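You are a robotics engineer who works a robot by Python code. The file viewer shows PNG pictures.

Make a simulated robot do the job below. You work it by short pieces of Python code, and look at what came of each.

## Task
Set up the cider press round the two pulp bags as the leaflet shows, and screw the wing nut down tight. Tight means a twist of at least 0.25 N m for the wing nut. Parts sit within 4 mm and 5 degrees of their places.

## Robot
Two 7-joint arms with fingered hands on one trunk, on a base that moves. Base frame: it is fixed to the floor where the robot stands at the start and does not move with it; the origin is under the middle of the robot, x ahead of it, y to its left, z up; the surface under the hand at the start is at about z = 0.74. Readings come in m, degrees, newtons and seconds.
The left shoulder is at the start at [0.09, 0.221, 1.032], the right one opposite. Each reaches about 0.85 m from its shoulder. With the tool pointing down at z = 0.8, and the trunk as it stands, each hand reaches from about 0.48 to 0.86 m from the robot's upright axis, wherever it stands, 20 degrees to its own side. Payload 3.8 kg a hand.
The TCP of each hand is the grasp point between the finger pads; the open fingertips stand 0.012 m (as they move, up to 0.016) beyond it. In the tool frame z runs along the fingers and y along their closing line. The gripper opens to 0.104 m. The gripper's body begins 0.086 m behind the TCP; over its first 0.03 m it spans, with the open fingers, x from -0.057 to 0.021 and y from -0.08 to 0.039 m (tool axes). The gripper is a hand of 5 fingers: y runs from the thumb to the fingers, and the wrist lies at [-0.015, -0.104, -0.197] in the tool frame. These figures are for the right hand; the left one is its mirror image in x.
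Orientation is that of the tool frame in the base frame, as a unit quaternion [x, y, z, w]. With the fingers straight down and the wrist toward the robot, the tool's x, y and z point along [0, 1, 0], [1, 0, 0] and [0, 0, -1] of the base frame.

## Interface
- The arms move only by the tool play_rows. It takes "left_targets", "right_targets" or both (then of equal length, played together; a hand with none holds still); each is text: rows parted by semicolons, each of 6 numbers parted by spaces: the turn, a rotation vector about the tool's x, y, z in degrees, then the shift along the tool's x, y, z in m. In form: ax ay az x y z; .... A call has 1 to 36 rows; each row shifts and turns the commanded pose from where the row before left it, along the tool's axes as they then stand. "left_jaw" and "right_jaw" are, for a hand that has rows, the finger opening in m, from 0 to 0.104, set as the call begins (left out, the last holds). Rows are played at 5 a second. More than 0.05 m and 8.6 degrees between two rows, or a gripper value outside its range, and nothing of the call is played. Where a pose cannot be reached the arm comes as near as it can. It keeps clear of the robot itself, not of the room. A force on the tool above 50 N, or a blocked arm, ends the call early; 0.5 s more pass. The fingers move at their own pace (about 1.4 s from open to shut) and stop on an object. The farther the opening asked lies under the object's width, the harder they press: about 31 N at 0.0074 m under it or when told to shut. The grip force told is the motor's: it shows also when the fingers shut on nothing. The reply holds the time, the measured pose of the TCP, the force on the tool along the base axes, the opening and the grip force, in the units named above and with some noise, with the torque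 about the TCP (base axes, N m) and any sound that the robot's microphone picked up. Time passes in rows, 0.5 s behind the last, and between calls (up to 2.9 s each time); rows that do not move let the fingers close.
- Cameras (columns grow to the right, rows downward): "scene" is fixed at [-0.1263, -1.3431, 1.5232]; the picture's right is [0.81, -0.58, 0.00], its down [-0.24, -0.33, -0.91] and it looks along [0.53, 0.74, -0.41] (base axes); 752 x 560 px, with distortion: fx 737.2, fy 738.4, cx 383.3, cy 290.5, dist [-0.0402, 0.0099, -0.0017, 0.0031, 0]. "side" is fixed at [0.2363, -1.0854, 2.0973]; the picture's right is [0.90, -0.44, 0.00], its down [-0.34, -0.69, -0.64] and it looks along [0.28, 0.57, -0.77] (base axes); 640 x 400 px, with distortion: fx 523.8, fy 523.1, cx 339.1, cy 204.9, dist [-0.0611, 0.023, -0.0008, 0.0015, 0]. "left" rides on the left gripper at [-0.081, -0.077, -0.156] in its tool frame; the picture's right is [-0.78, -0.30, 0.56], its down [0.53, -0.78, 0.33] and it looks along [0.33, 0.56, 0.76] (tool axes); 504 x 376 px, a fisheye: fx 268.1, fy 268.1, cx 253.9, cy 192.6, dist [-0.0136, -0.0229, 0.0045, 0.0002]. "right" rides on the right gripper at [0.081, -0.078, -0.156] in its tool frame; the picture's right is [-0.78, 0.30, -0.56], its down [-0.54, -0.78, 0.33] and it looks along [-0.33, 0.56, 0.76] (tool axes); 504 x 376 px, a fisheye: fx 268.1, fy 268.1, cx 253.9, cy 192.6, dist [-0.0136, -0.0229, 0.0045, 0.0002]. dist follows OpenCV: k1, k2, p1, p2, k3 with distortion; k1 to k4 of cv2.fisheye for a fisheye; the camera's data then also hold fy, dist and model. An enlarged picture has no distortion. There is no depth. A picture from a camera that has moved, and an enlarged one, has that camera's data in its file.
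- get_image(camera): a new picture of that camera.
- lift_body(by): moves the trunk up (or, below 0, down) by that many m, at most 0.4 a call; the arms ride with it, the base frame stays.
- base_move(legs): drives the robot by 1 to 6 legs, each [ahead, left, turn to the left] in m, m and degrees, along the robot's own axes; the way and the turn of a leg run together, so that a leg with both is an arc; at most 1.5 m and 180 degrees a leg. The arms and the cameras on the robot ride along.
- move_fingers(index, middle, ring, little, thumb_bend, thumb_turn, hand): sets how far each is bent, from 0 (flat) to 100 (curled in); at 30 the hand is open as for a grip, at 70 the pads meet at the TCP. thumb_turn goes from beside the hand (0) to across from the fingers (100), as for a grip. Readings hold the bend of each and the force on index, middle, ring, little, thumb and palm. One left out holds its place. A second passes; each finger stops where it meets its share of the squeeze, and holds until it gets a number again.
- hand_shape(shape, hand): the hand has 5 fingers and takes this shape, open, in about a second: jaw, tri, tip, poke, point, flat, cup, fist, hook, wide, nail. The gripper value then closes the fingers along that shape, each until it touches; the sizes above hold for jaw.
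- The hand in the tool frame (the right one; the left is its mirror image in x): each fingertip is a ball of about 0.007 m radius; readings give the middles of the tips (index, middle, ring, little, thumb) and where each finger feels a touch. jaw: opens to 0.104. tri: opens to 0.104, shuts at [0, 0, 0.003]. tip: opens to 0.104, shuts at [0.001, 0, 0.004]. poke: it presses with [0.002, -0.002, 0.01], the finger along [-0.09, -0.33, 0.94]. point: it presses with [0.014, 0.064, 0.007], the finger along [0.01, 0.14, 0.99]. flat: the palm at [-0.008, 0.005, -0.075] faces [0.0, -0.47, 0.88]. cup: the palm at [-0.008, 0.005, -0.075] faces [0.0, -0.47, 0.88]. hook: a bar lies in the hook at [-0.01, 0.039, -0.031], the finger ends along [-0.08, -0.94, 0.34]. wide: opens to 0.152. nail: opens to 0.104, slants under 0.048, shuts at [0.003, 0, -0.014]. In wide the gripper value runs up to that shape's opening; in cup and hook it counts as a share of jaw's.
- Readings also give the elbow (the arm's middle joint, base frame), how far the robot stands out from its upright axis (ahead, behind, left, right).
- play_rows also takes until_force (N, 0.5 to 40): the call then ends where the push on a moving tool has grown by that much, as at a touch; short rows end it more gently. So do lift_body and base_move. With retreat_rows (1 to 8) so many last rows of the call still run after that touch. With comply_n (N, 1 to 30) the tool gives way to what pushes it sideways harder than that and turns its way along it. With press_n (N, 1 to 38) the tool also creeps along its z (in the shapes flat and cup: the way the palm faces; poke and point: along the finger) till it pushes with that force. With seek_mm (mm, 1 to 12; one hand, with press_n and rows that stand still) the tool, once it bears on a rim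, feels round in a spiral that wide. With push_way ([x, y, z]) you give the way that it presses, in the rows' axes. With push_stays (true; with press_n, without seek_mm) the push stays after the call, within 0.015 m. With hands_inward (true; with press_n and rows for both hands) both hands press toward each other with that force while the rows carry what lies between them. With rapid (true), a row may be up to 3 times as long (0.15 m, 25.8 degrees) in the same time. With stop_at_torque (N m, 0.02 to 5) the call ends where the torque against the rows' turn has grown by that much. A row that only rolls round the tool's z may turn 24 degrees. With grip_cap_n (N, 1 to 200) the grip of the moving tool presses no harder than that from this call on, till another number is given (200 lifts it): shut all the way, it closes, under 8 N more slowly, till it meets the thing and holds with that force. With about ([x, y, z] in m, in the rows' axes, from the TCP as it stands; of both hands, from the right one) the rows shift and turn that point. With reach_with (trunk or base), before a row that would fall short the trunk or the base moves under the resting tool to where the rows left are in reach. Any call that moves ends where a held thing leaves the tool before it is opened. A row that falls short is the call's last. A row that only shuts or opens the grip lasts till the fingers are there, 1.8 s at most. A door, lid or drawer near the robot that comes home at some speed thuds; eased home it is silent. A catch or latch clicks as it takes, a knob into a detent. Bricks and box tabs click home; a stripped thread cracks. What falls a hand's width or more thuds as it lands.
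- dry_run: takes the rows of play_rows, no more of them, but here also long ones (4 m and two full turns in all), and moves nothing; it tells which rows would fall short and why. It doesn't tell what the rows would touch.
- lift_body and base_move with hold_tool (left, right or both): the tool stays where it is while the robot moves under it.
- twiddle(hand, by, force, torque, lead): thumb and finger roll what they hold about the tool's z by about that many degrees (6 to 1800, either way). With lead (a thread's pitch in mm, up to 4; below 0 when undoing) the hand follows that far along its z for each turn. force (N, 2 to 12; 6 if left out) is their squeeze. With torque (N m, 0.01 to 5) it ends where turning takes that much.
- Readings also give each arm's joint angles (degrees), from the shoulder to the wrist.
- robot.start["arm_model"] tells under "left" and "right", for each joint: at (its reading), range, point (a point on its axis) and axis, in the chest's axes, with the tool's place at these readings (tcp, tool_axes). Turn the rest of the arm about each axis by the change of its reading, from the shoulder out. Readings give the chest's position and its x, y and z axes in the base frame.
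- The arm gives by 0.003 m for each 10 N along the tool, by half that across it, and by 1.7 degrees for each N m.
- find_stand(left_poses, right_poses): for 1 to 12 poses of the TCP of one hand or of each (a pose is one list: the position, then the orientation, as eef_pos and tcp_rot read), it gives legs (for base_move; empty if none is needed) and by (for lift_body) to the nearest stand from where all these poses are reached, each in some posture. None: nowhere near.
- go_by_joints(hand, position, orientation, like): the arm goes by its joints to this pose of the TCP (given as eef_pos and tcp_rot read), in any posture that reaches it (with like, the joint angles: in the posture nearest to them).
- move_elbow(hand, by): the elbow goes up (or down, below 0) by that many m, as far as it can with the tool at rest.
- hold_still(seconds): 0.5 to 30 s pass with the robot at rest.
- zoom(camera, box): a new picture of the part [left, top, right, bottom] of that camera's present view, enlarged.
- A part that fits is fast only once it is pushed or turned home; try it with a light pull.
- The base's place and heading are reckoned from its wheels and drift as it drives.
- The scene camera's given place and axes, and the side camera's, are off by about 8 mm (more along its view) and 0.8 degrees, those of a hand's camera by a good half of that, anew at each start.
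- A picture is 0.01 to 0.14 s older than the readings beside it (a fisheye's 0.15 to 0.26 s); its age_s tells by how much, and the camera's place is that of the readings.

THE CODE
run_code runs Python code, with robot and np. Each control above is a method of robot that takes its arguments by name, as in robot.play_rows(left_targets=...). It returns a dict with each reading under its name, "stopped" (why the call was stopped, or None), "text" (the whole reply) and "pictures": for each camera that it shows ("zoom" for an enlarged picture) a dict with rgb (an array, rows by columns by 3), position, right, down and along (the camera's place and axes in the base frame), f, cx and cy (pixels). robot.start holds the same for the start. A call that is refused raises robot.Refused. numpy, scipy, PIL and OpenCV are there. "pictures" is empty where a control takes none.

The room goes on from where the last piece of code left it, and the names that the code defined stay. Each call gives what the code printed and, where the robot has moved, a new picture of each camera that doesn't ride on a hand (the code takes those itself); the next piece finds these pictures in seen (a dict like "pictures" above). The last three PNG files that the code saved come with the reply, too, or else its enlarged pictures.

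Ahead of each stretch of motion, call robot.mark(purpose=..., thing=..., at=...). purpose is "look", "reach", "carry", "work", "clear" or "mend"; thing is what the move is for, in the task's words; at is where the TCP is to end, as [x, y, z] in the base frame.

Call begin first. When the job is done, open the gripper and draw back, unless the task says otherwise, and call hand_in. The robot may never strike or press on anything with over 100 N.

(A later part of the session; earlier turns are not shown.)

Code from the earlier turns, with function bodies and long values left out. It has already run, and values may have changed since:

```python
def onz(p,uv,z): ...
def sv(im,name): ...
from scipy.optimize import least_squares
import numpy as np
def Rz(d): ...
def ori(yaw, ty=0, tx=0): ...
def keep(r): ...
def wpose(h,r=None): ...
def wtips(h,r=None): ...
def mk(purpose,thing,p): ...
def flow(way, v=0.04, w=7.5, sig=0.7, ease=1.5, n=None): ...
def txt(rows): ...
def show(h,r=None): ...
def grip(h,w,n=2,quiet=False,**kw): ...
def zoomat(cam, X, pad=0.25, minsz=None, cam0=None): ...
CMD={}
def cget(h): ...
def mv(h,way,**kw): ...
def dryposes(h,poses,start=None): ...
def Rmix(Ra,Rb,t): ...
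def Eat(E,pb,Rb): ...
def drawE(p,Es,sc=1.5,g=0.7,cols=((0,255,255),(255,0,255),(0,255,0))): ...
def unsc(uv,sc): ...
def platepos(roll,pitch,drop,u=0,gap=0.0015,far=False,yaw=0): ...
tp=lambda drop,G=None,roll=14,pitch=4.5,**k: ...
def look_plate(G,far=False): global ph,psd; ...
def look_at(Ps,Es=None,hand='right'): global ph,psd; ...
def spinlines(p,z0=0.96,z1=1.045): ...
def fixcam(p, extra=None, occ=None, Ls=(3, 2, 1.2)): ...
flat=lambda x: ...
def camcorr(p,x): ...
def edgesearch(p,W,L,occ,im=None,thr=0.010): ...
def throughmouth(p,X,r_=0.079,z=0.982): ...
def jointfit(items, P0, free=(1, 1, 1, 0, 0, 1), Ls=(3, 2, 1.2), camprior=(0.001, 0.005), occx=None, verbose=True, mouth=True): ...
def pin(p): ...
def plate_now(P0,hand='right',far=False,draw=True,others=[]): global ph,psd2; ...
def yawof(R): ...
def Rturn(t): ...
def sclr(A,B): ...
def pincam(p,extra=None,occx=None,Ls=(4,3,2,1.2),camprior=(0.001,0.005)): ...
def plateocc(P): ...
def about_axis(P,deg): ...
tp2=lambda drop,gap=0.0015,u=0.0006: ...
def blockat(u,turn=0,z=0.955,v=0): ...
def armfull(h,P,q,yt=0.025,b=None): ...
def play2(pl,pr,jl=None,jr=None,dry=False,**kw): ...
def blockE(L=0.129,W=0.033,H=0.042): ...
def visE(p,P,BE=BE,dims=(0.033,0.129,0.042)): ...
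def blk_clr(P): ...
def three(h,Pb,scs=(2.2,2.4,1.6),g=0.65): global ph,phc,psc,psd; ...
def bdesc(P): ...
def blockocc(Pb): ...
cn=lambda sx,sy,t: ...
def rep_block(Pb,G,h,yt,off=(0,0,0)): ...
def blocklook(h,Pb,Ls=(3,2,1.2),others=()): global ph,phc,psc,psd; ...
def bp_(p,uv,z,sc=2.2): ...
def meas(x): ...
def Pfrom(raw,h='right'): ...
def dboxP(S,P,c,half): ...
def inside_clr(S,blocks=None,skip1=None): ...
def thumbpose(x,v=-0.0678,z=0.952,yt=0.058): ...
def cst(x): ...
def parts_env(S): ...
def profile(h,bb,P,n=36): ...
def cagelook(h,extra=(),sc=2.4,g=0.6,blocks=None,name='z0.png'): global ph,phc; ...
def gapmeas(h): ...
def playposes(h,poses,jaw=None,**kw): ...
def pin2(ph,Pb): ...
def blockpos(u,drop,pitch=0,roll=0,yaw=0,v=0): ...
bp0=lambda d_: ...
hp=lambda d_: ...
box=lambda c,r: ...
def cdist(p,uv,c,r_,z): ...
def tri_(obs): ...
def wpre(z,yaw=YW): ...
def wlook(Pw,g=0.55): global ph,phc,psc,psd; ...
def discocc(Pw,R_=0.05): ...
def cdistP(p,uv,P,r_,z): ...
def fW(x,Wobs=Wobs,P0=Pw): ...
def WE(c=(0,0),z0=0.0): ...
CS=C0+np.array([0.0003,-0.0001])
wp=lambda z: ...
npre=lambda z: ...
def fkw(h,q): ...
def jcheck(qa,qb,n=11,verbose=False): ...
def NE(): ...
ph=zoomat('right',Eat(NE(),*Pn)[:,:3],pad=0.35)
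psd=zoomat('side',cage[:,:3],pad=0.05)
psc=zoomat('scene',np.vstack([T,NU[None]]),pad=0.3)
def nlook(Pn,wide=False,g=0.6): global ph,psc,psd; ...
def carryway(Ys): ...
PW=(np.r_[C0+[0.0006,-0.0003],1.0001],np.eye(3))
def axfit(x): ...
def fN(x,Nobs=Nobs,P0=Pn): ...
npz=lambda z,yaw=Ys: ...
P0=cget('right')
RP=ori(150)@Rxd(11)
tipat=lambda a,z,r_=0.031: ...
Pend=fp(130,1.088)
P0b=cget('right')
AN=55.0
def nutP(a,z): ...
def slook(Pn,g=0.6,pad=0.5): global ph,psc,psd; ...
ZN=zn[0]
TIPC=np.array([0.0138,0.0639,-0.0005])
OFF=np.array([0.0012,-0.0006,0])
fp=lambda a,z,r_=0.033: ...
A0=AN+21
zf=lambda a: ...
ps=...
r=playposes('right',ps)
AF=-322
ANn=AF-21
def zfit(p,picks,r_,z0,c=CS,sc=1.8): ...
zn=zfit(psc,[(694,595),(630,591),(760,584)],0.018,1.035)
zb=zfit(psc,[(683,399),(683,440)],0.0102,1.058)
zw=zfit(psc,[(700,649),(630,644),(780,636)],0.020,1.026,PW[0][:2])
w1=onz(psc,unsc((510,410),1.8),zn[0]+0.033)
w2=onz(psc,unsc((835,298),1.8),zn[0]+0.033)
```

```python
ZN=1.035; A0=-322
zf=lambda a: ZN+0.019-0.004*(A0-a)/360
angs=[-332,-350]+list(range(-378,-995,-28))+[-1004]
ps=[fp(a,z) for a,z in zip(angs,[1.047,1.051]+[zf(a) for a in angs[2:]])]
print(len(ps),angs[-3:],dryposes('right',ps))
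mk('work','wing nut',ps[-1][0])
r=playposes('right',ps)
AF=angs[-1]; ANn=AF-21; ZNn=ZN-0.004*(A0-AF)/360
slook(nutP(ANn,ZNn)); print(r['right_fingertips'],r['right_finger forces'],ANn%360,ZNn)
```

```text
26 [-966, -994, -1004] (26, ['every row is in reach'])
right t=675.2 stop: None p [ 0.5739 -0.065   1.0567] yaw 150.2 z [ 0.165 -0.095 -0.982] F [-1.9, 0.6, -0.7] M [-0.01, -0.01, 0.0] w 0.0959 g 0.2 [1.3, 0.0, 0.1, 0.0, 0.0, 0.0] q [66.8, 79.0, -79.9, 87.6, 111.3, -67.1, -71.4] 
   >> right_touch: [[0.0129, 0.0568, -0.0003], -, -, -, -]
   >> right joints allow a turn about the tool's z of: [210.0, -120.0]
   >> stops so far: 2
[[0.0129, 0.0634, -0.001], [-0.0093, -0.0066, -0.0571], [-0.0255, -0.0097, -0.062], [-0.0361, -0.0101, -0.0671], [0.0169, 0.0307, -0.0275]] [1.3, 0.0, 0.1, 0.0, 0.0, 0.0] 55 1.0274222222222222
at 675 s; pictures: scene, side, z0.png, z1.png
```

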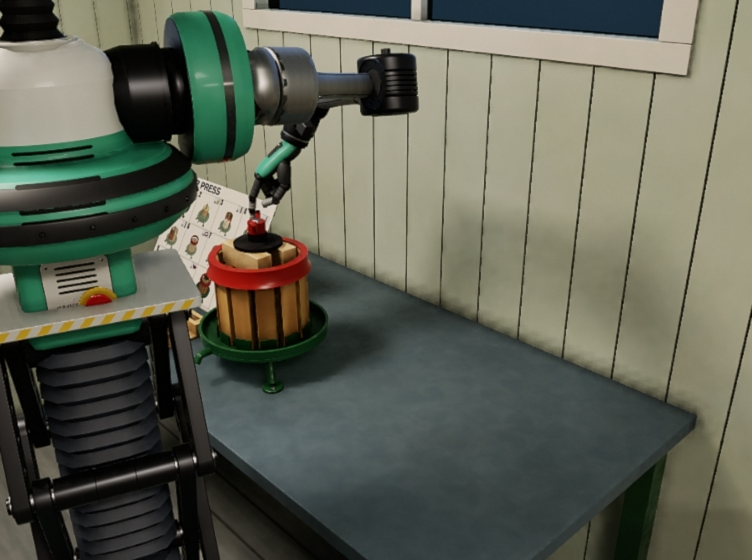

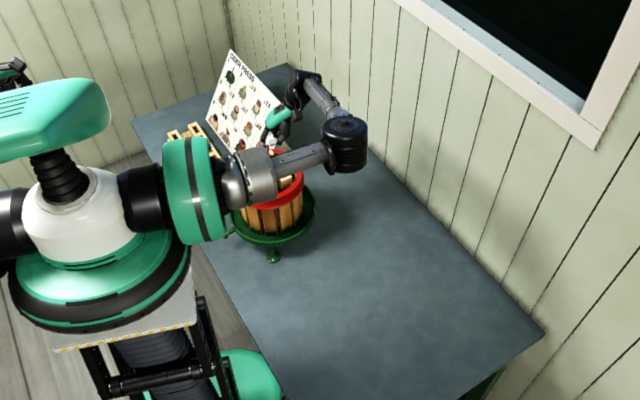

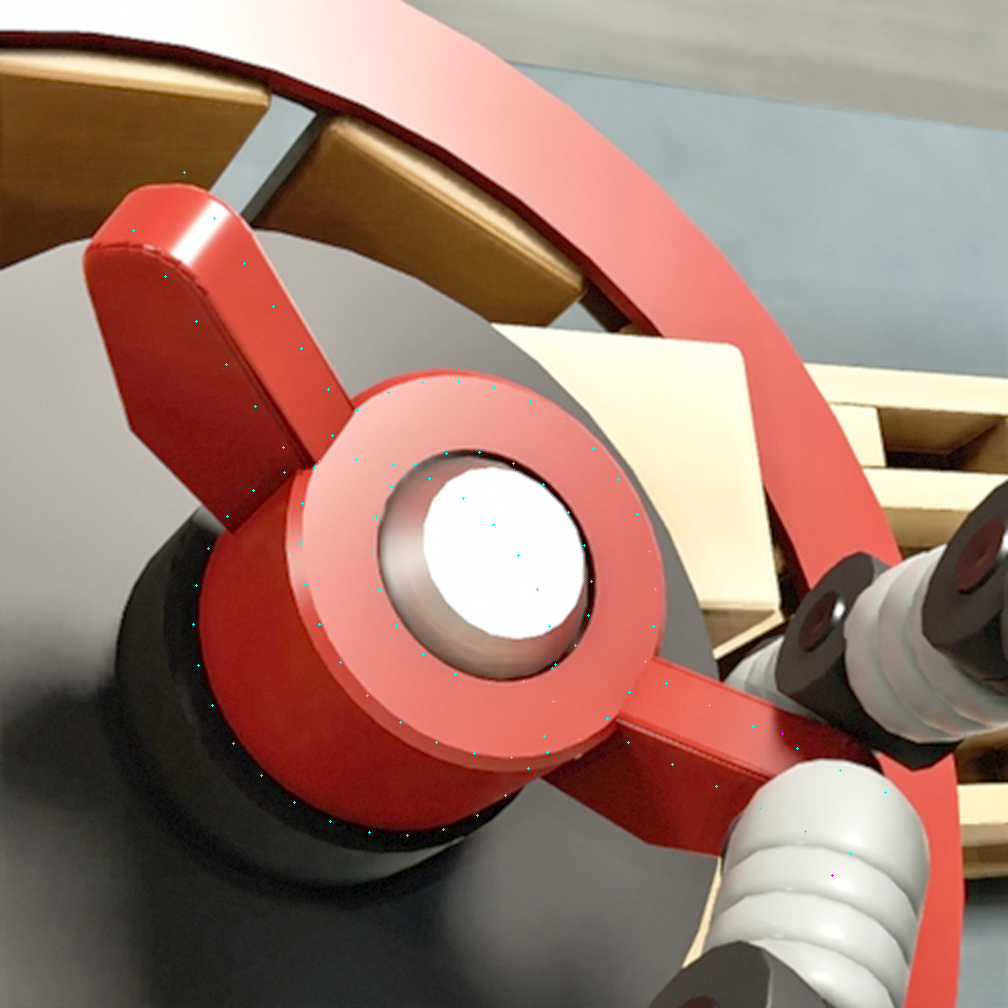

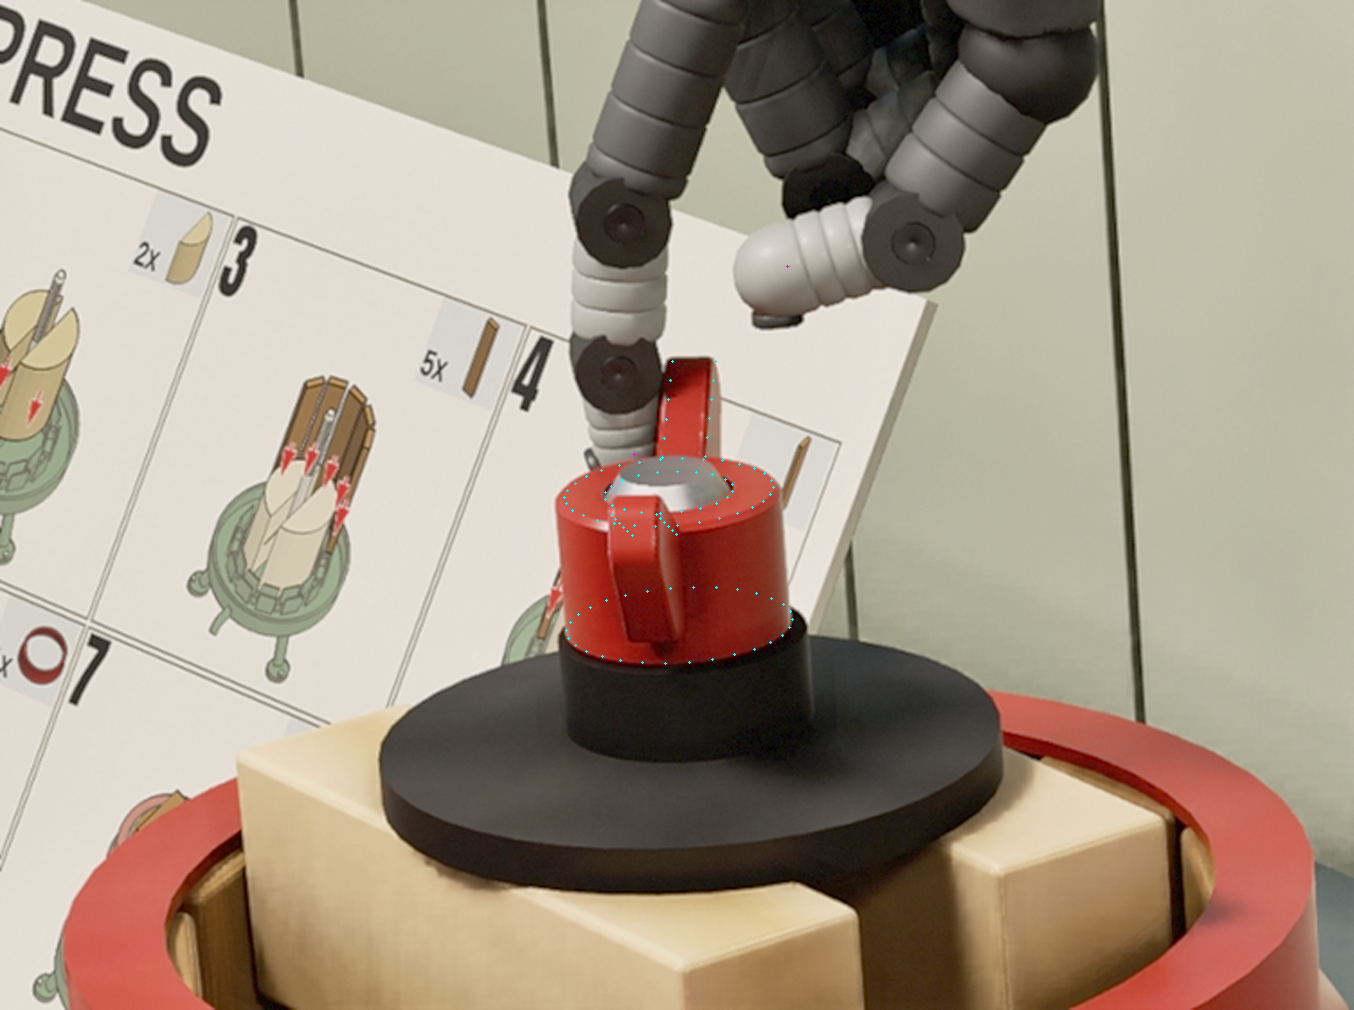

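```python
angs=list(range(-1012,-1013-8*24,-8))
ps=[fp(a,zf(a)) for a in angs]
print(len(ps),angs[-1],dryposes('right',ps))
mk('work','wing nut',ps[12][0])
r=playposes('right',ps,until_force=4)
P=cget('right'); tp=P[0]+P[1]@TIPC-OFF; AFm=np.degrees(np.arctan2(tp[1]-CS[1],tp[0]-CS[0])); print('finger angle',AFm,np.hypot(*(tp[:2]-CS)))
dA=((AF-AFm)%360); print('went',dA)
ANn=AFm-21; ZNn=ZN-0.004*(A0-AF+dA)/360
slook(nutP(ANn,ZNn)); print(r['right_fingertips'],r['right_finger forces'],ANn%360,ZNn)
```

```text
25 -1204 (25, ['every row is in reach'])
right t=678.7 stop: stopped in row 15 (right hand): the force on the tool changed by as much as was asked; the commanded pose now lies on the row's line, as far along as the tool got p [ 0.5967 -0.1121  1.0572] yaw 149.8 z [ 0.164 -0.098 -0.982] F [1.5, 1.5, -0.8] M [0.0, 0.01, -0.11] w 0.0002 g 0.0 [1.6, 0.0, 0.0, 0.0, 0.0, 0.0] q [63.9, 87.2, -79.5, 91.8, 114.3, -66.1, -76.1] 
   >> right_touch: [[0.0218, 0.0606, -0.0163], -, -, -, -]
   >> right joints allow a turn about the tool's z of: [210.0, -120.0]
   >> stops so far: 2
   >> stopped in row 15 (right hand): the force on the tool changed by as much as was asked; the commanded pose now lies on the row's line, as far along as the tool got
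finger angle -25.3805818841211 0.03385261713493859
went 101.38058188412106
[[0.0145, 0.0623, -0.0001], [-0.0093, -0.0066, -0.0571], [-0.0255, -0.0097, -0.062], [-0.0361, -0.0101, -0.0671], [0.0169, 0.0307, -0.0275]] [1.6, 0.0, 0.0, 0.0, 0.0, 0.0] 313.6194181158789 1.0262957713123986
at 679 s; pictures: scene, side, z0.png, z1.png
```

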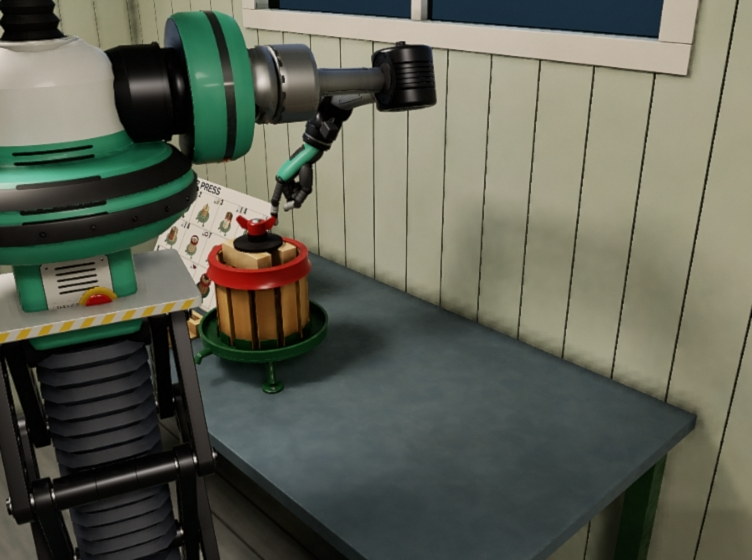

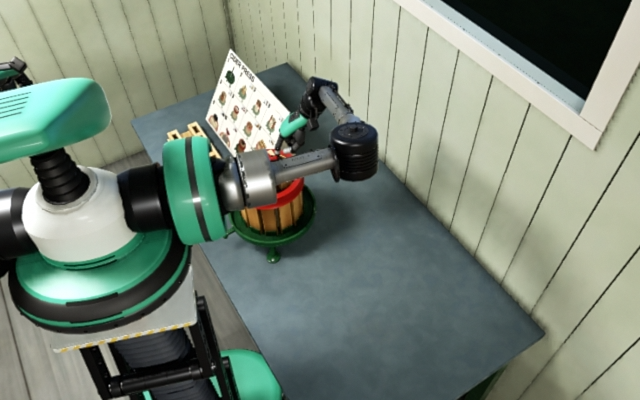

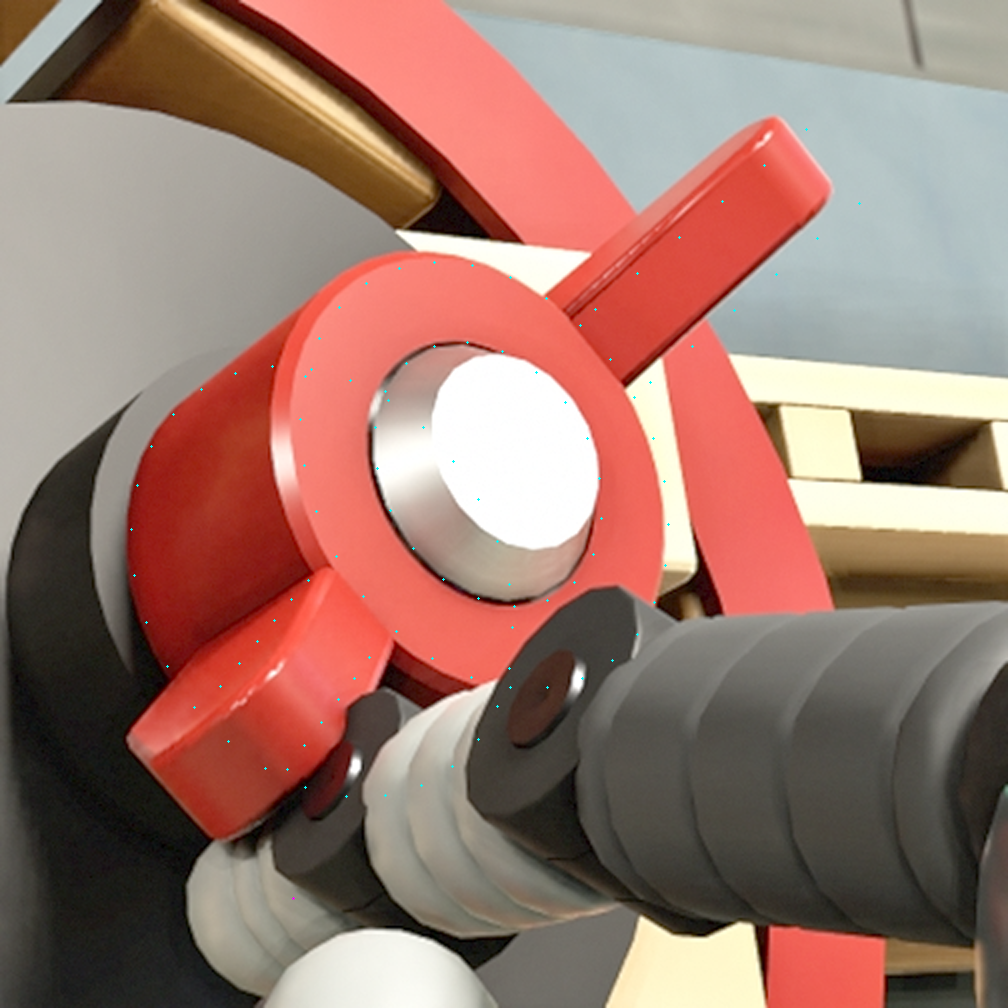

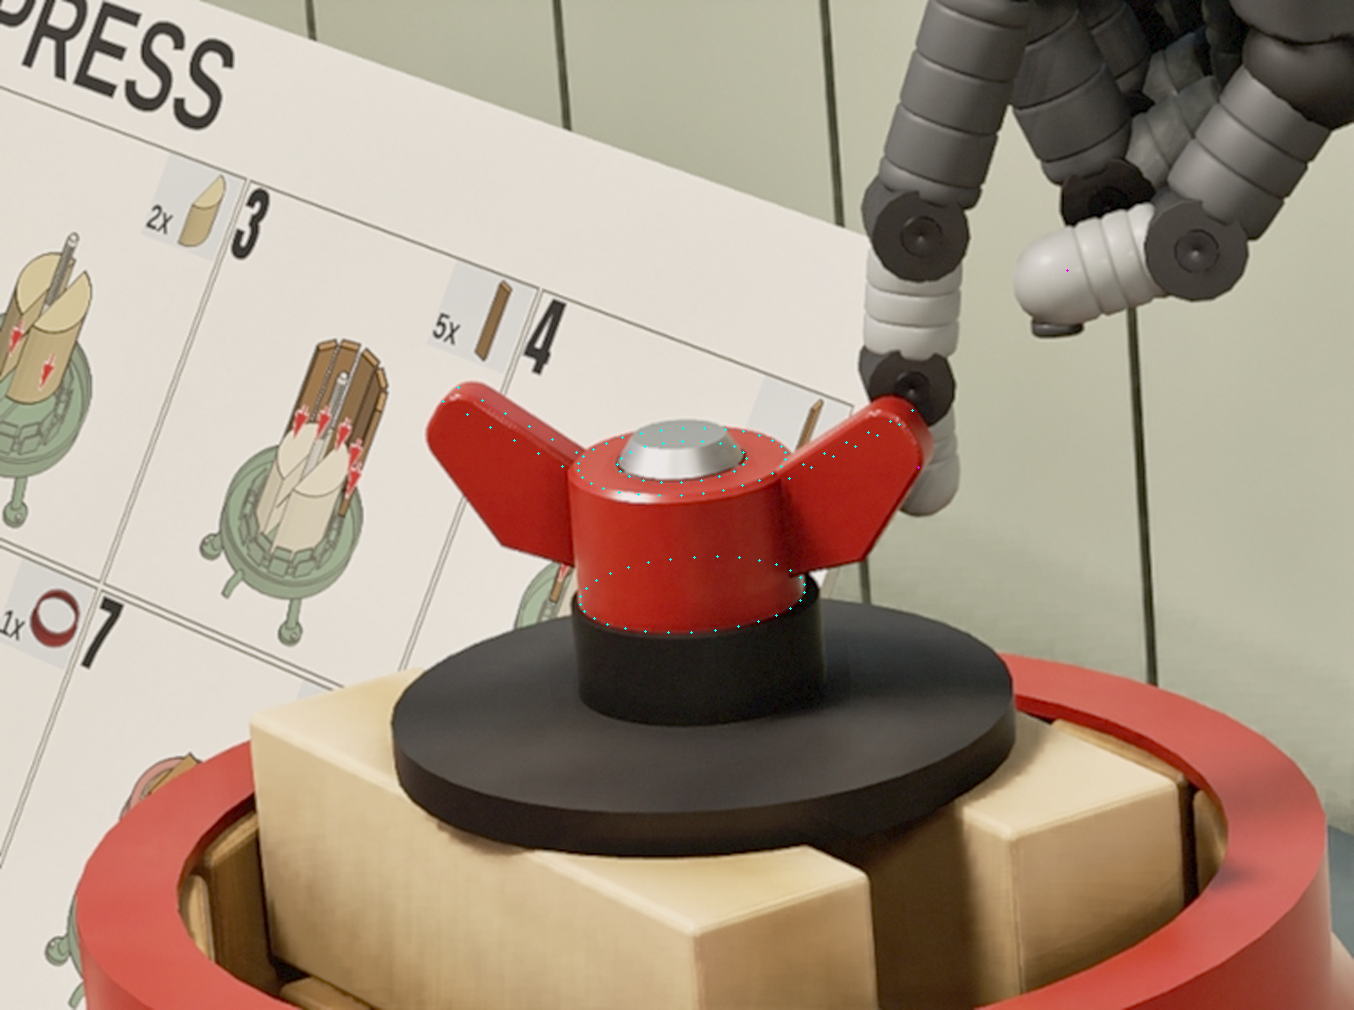

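```python
w1=onz(psc,unsc((466,383),1.8),ZNn+0.033); w2=onz(psc,unsc((890,398),1.8),ZNn+0.033); AW=np.degrees(np.arctan2(*(w1-w2)[[1,0]])); print('wing angle',AW,np.linalg.norm(w1-w2))
wa=onz(ph,unsc((797,160),2.0),ZNn+0.033); wb=onz(ph,unsc((250,715),2.0),ZNn+0.033); print('hand cam',np.degrees(np.arctan2(*(wa-wb)[[1,0]])))
AW=135.5; YT=AW+90
P0=cget('right'); tang=np.array([-np.sin(np.radians(AFm)),np.cos(np.radians(AFm)),0])
Ptop=(npz(1.076,YT)[0],ori(YT))
way=[(P0[0]+0.004*tang+[0,0,0.006],P0[1],0.01),(P0[0]+0.005*tang+[0,0,0.036],P0[1],0.02),((P0[0]+Ptop[0])/2+[0,0,0.028],Rmix(P0[1],Ptop[1],0.5)),Ptop]
ps=[p[:2] for p in flow([P0]+way)]
for P in ps:
    tp=P[0]+P[1]@TIPC; print(np.round(P[0],3),round(yawof(P[1])),'tip r %.3f z %.3f'%(np.hypot(*(tp[:2]-CS)),tp[2]))
print(dryposes('right',ps+[npz(1.0263,YT-d) for d in range(0,181,30)]))
```

```text
wing angle 136.29443397382448 0.06993530027838205
hand cam 134.8015235451276
[ 0.597 -0.11   1.061] 150 tip r 0.035 z 1.049
[ 0.598 -0.108  1.074] 150 tip r 0.035 z 1.062
[ 0.596 -0.107  1.088] 152 tip r 0.033 z 1.077
[ 0.589 -0.105  1.095] 158 tip r 0.027 z 1.084
[ 0.579 -0.102  1.097] 165 tip r 0.025 z 1.088
[ 0.57  -0.1    1.099] 172 tip r 0.029 z 1.091
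[ 0.56  -0.098  1.101] 180 tip r 0.035 z 1.095
[ 0.551 -0.096  1.102] -173 tip r 0.042 z 1.097
[ 0.542 -0.093  1.102] -166 tip r 0.049 z 1.098
[ 0.532 -0.09   1.1  ] -158 tip r 0.055 z 1.097
[ 0.523 -0.087  1.098] -151 tip r 0.060 z 1.096
[ 0.514 -0.083  1.096] -144 tip r 0.064 z 1.095
[ 0.506 -0.081  1.094] -137 tip r 0.067 z 1.095
[ 0.503 -0.08   1.094] -135 tip r 0.068 z 1.094
(21, ['every row is in reach'])
at 679 s; pictures: scene, side
```

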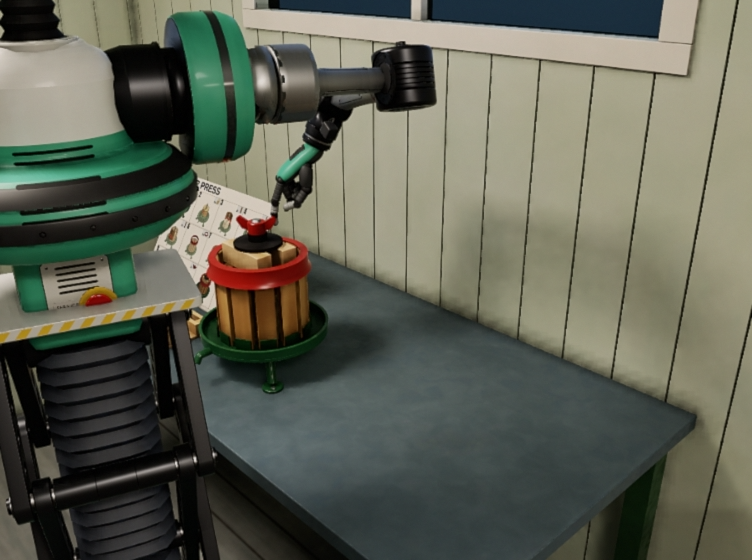

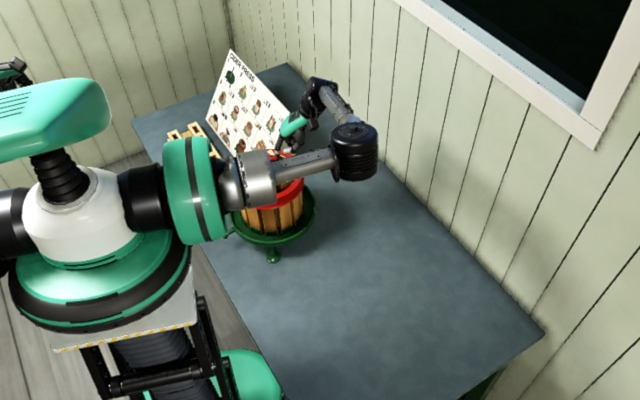

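```python
mk('reach','wing nut',npz(1.0268,YT)[0])
r=mv('right',way); assert not r['stopped']
r=keep(robot.hand_shape(shape='tri',hand='right')); show('right',r)
ps=[npz(z,YT) for z in (1.072,1.064,1.054,1.045,1.037,1.031,1.0268)]
r=playposes('right',ps,0.052,until_force=3)
print(r['right_fingertips'],r['right_finger forces'])
slook(nutP(AW,ZNn))
```

```text
right t=681.9 stop: None p [ 0.5043 -0.0793  1.0941] yaw -134.5 z [ 0.004  0.003 -1.   ] F [-0.4, 0.8, 0.4] M [-0.02, 0.0, -0.02] w 0.0964 g 0.0 [0.0, 0.0, 0.0, 0.0, 0.0, 0.1] q [71.7, 62.8, -78.0, 81.5, 111.3, -107.5, -126.1] 
   >> right joints allow a turn about the tool's z of: [270.0, -60.0]
   >> stops so far: 2
right t=682.8 stop: None p [ 0.5043 -0.0796  1.0942] yaw -134.6 z [ 0.004  0.003 -1.   ] F [1.3, 0.9, -0.4] M [-0.01, -0.01, -0.01] w 0.0942 g 0.1 [0.0, 0.1, 0.2, 0.0, 0.1, 0.0] q [71.7, 62.8, -78.0, 81.6, 111.4, -107.5, -126.0] 
   >> stops so far: 2
right t=685.4 stop: None p [ 0.5016 -0.0779  1.0432] yaw -134.6 z [ 0.004  0.003 -1.   ] F [0.1, -1.0, 0.2] M [-0.01, 0.0, 0.0] w 0.0522 g 0.0 [0.1, 0.0, 0.0, 0.0, 0.1, 0.0] q [66.9, 60.7, -79.0, 78.5, 108.8, -102.7, -129.5] 
   >> right joints allow a turn about the tool's z of: [120.0, -60.0]
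   >> stops so far: 2
[[0.009, 0.0334, 0.0041], [-0.0086, 0.0334, 0.0035], [-0.0248, -0.0062, -0.0557], [-0.0362, -0.0079, -0.0625], [0.0004, -0.0343, 0.0032]] [0.1, 0.0, 0.0, 0.0, 0.1, 0.0]
at 685 s; pictures: scene, side, z0.png, z1.png
```

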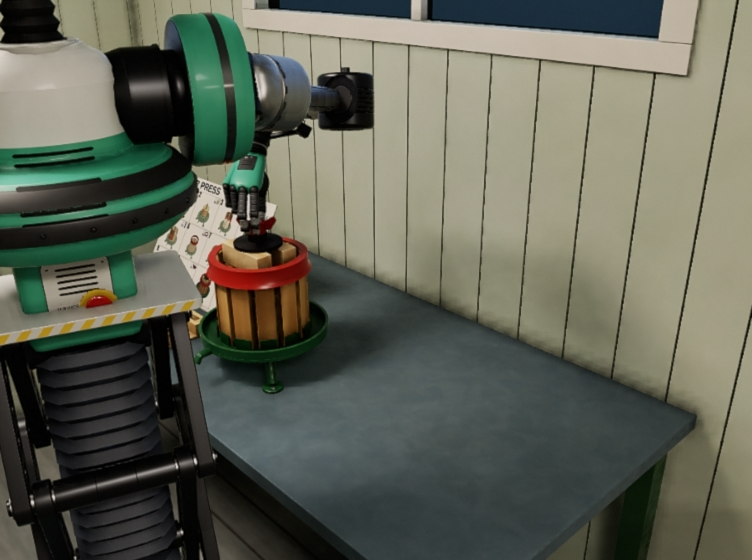

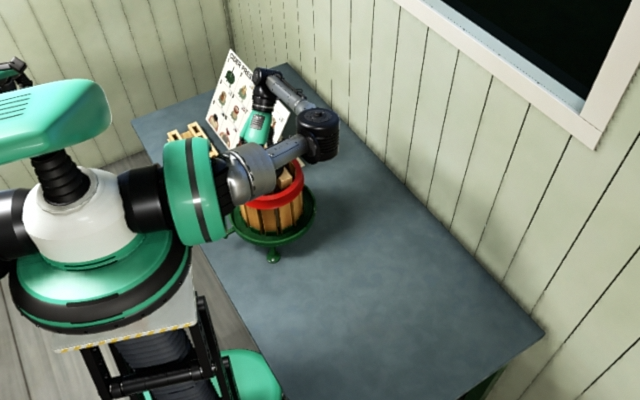

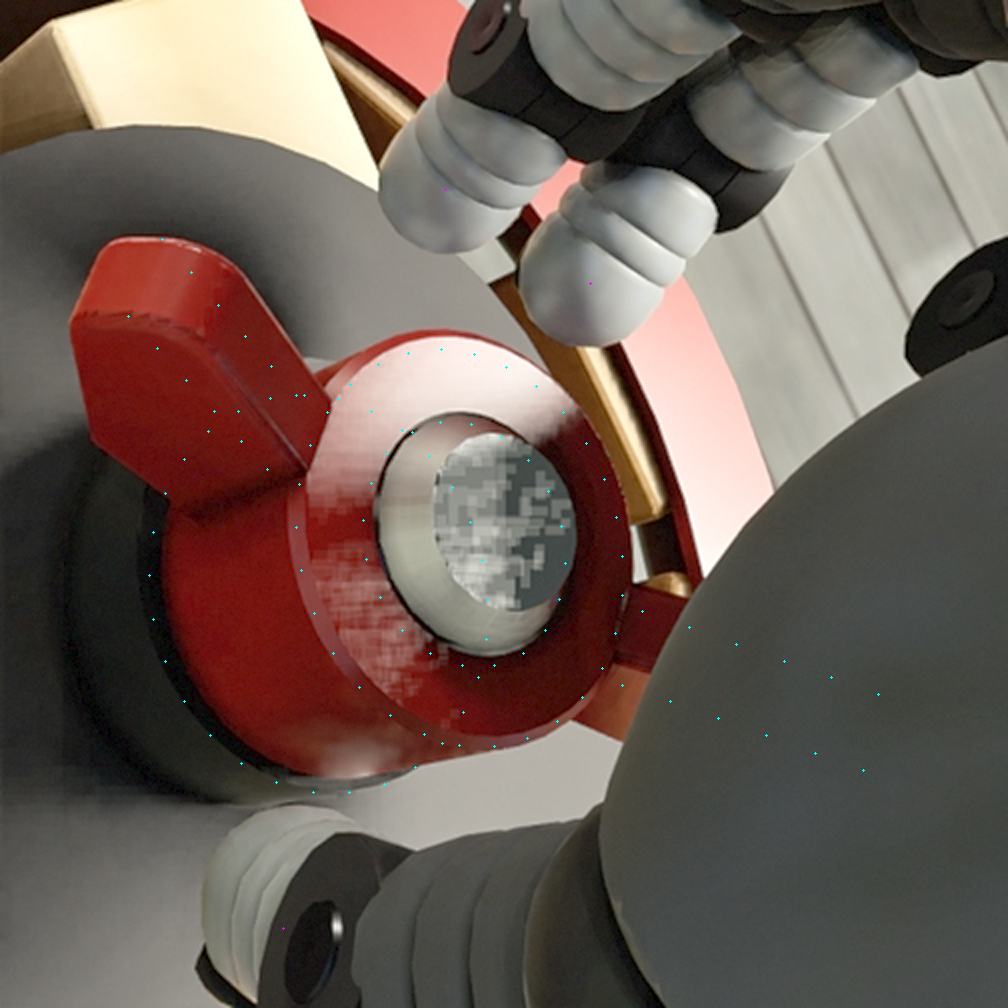

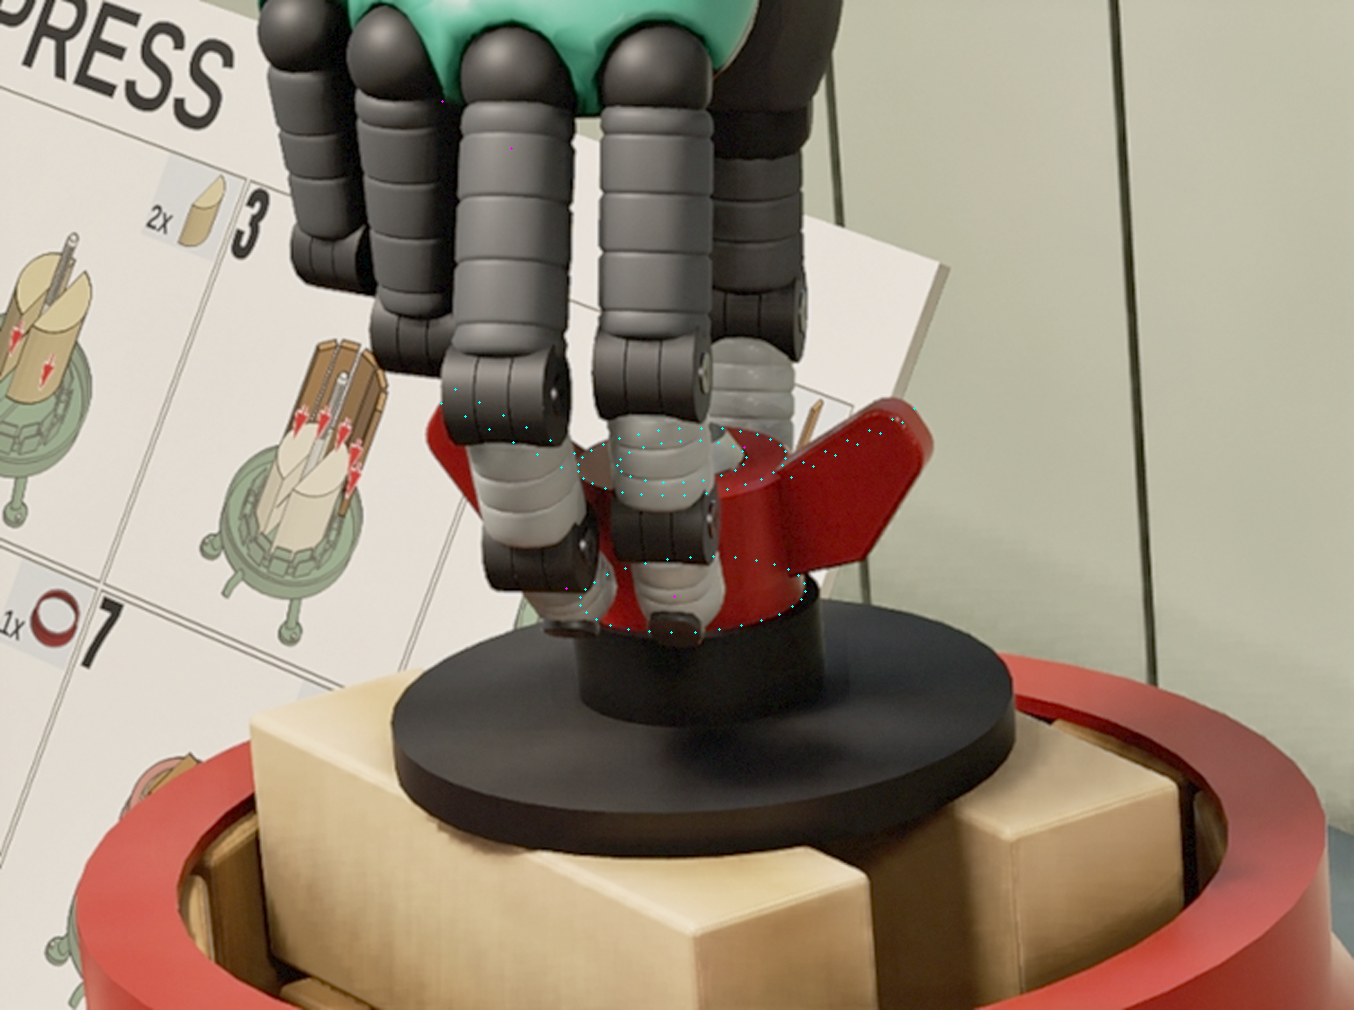

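```python
mk('work','wing nut',cget('right')[0])
r=grip('right',0.0,n=4,grip_cap_n=29)
M0=np.array(r['right_moment']); Y0=yawof(wpose('right')[1])
rows=np.array([[0,0,2.2,0,0,0]]*36,float)
r=keep(robot.play_rows(right_targets=txt(rows),about=[-0.0014,-0.0021,0.0],stop_at_torque=0.37)); CMD['right']=None; show('right',r)
Y1=yawof(wpose('right')[1]); print('turned',(Y0-Y1)%360, M0, r['right_moment'])
slook(nutP(AW-(Y0-Y1)%360,ZNn-0.004*((Y0-Y1)%360)/360))
```

```text
right t=687.5 stop: None p [ 0.5021 -0.0778  1.0434] yaw -134.6 z [ 0.004  0.003 -1.   ] F [0.1, 0.2, 0.6] M [-0.02, -0.01, 0.01] w 0.0256 g 20.2 [7.7, 8.5, 0.1, 0.1, 17.1, 0.0] q [66.9, 60.7, -79.0, 78.4, 108.7, -102.8, -129.5] 
   >> left_mean force: [-0.07, -0.18, 0.08]
   >> right_mean force: [-0.01, -0.31, -0.02]
   >> right_touch: [[0.006, 0.0132, 0.0036], [-0.0079, 0.015, 0.0037], -, -, [-0.0001, -0.0185, 0.0027]]
   >> right joints allow a turn about the tool's z of: [120.0, -60.0]
   >> stops so far: 2
right t=691.6 stop: stopped in row 11 (right hand): the torque grew by the amount asked; the commanded pose is now the measured one p [ 0.5017 -0.078   1.0432] yaw -155.9 z [ 0.001 -0.003 -1.   ] F [1.8, 0.0, 0.1] M [-0.02, -0.02, 0.33] w 0.0215 g 28.9 [20.0, 13.9, 0.0, 0.0, 28.2, 0.0] q [64.6, 66.0, -77.9, 80.6, 115.5, -92.6, -114.7] 
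   >> right_touch: [[0.0057, 0.0148, 0.0042], [-0.0079, 0.0148, 0.0036], -, -, [-0.0011, -0.0186, 0.0028]]
   >> right joints allow a turn about the tool's z of: [90.0, -80.0]
   >> stops so far: 2
   >> stopped in row 11 (right hand): the torque grew by the amount asked; the commanded pose is now the measured one
turned 21.242250437326163 [-0.02 -0.01  0.01] [-0.02, -0.02, 0.33]
at 692 s; pictures: scene, side, z0.png, z1.png
```

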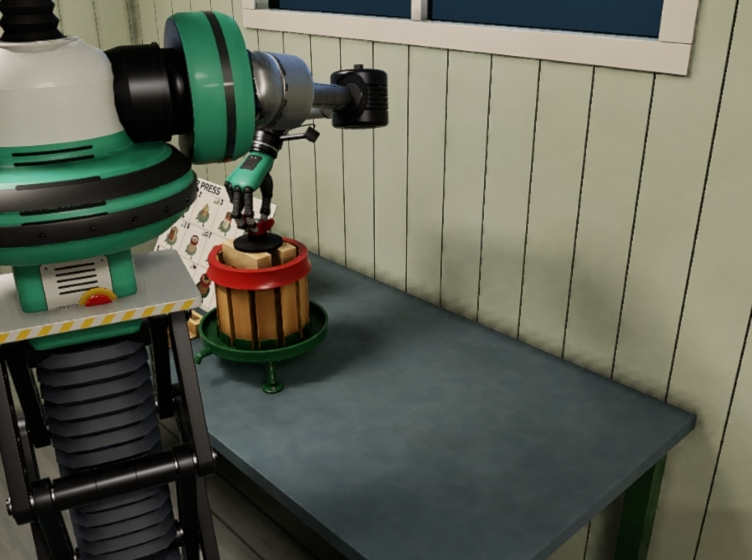

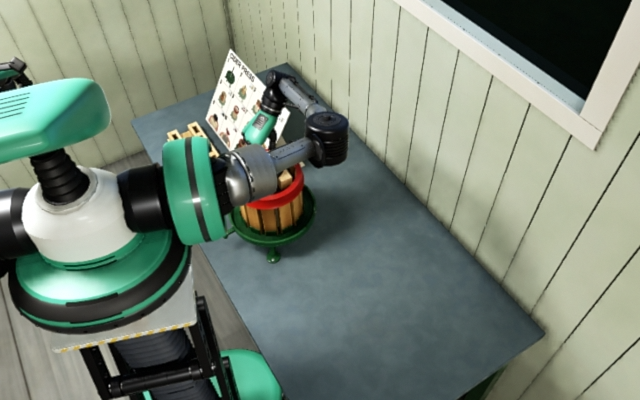

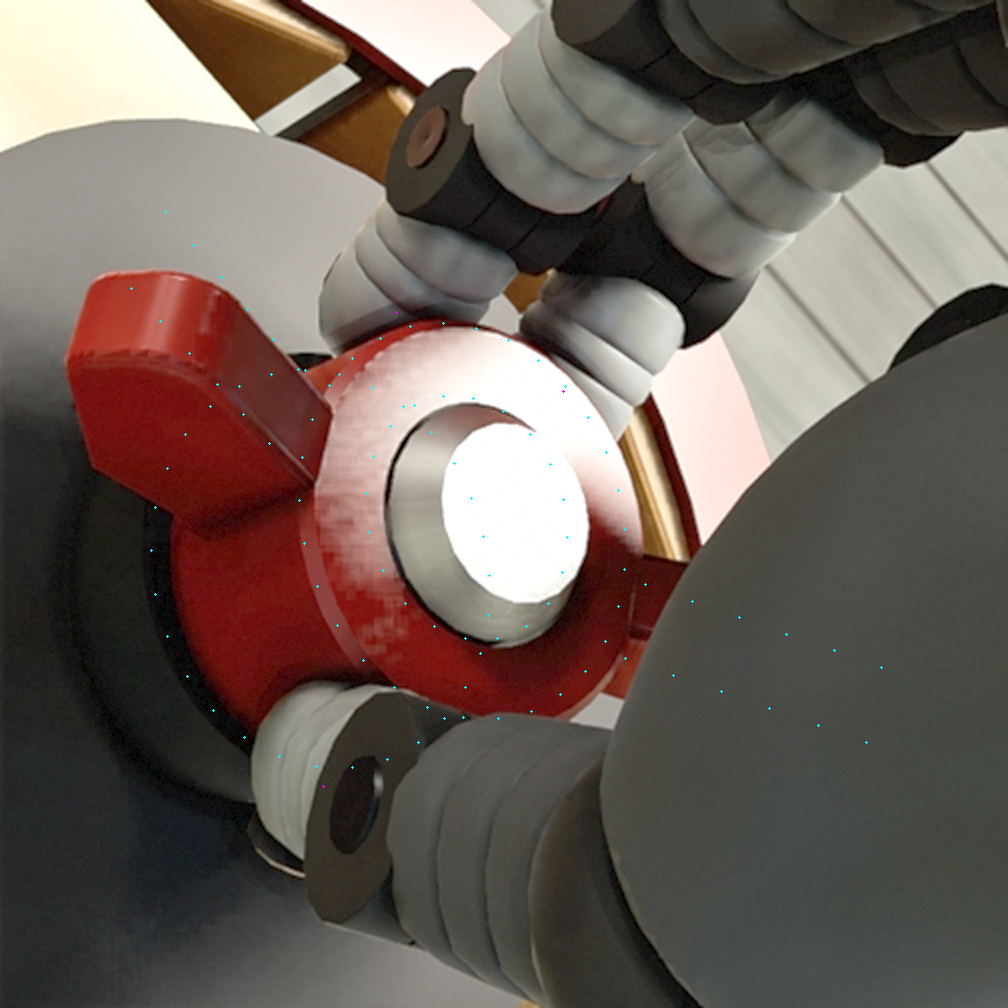

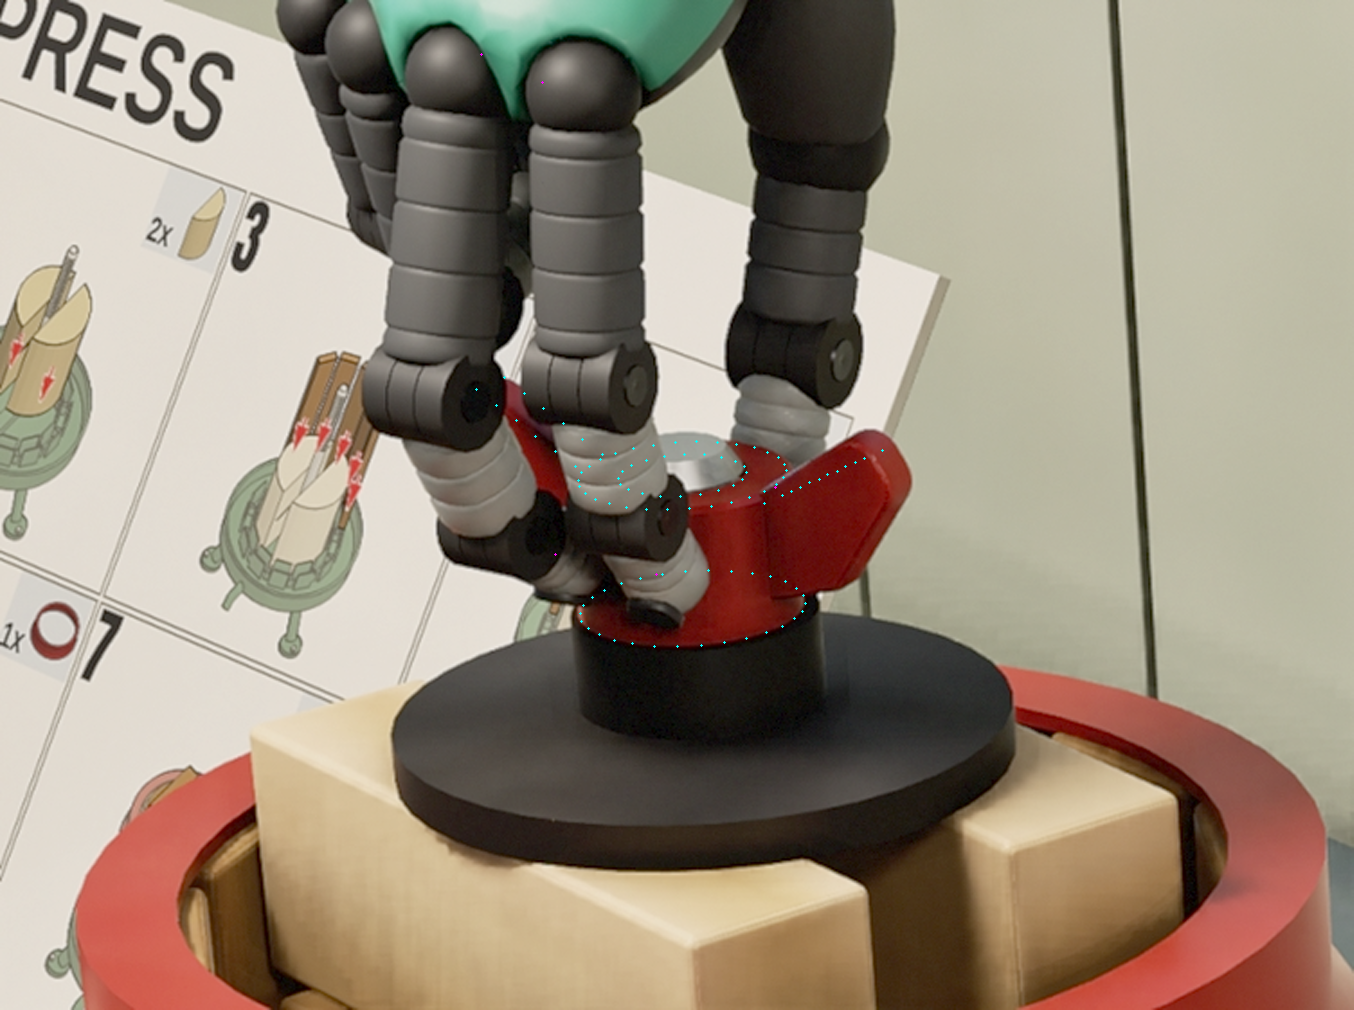

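```python
rows=np.array([[0,0,1.2,0,0,0]]*5+[[0]*6]*2,float)
r=keep(robot.play_rows(right_targets=txt(rows),about=[-0.0014,-0.0021,0.0],stop_at_torque=0.14)); CMD['right']=None; show('right',r)
Y2=yawof(wpose('right')[1]); print('turned',(Y1-Y2), r['right_moment'])
print([l for l in r['text'].split('\n') if 'sound' in l or 'heard' in l or 'crack' in l])
slook(nutP(AW-(Y0-Y2)%360+6,ZNn-0.0003))
```

```text
right t=694.8 stop: None p [ 0.5018 -0.0781  1.0433] yaw -161.5 z [ 0.004 -0.006 -1.   ] F [-1.4, -0.2, 0.2] M [-0.01, 0.04, 0.48] w 0.0214 g 29.4 [21.4, 14.7, 0.0, 0.0, 28.9, 0.0] q [63.7, 67.7, -77.2, 81.9, 116.8, -89.7, -110.6] 
   >> left_mean force: [-0.27, 0.09, -0.16]
   >> right_mean force: [-0.07, -0.61, 0.37]
   >> right_touch: [[0.0062, 0.0136, 0.0039], [-0.0083, 0.0156, 0.0041], -, -, [-0.0014, -0.0188, 0.0022]]
   >> right joints allow a turn about the tool's z of: [90.0, -80.0]
   >> stops so far: 2
turned 5.688194823198785 [-0.01, 0.04, 0.48]
[]
at 695 s; pictures: scene, side, z0.png, z1.png
```

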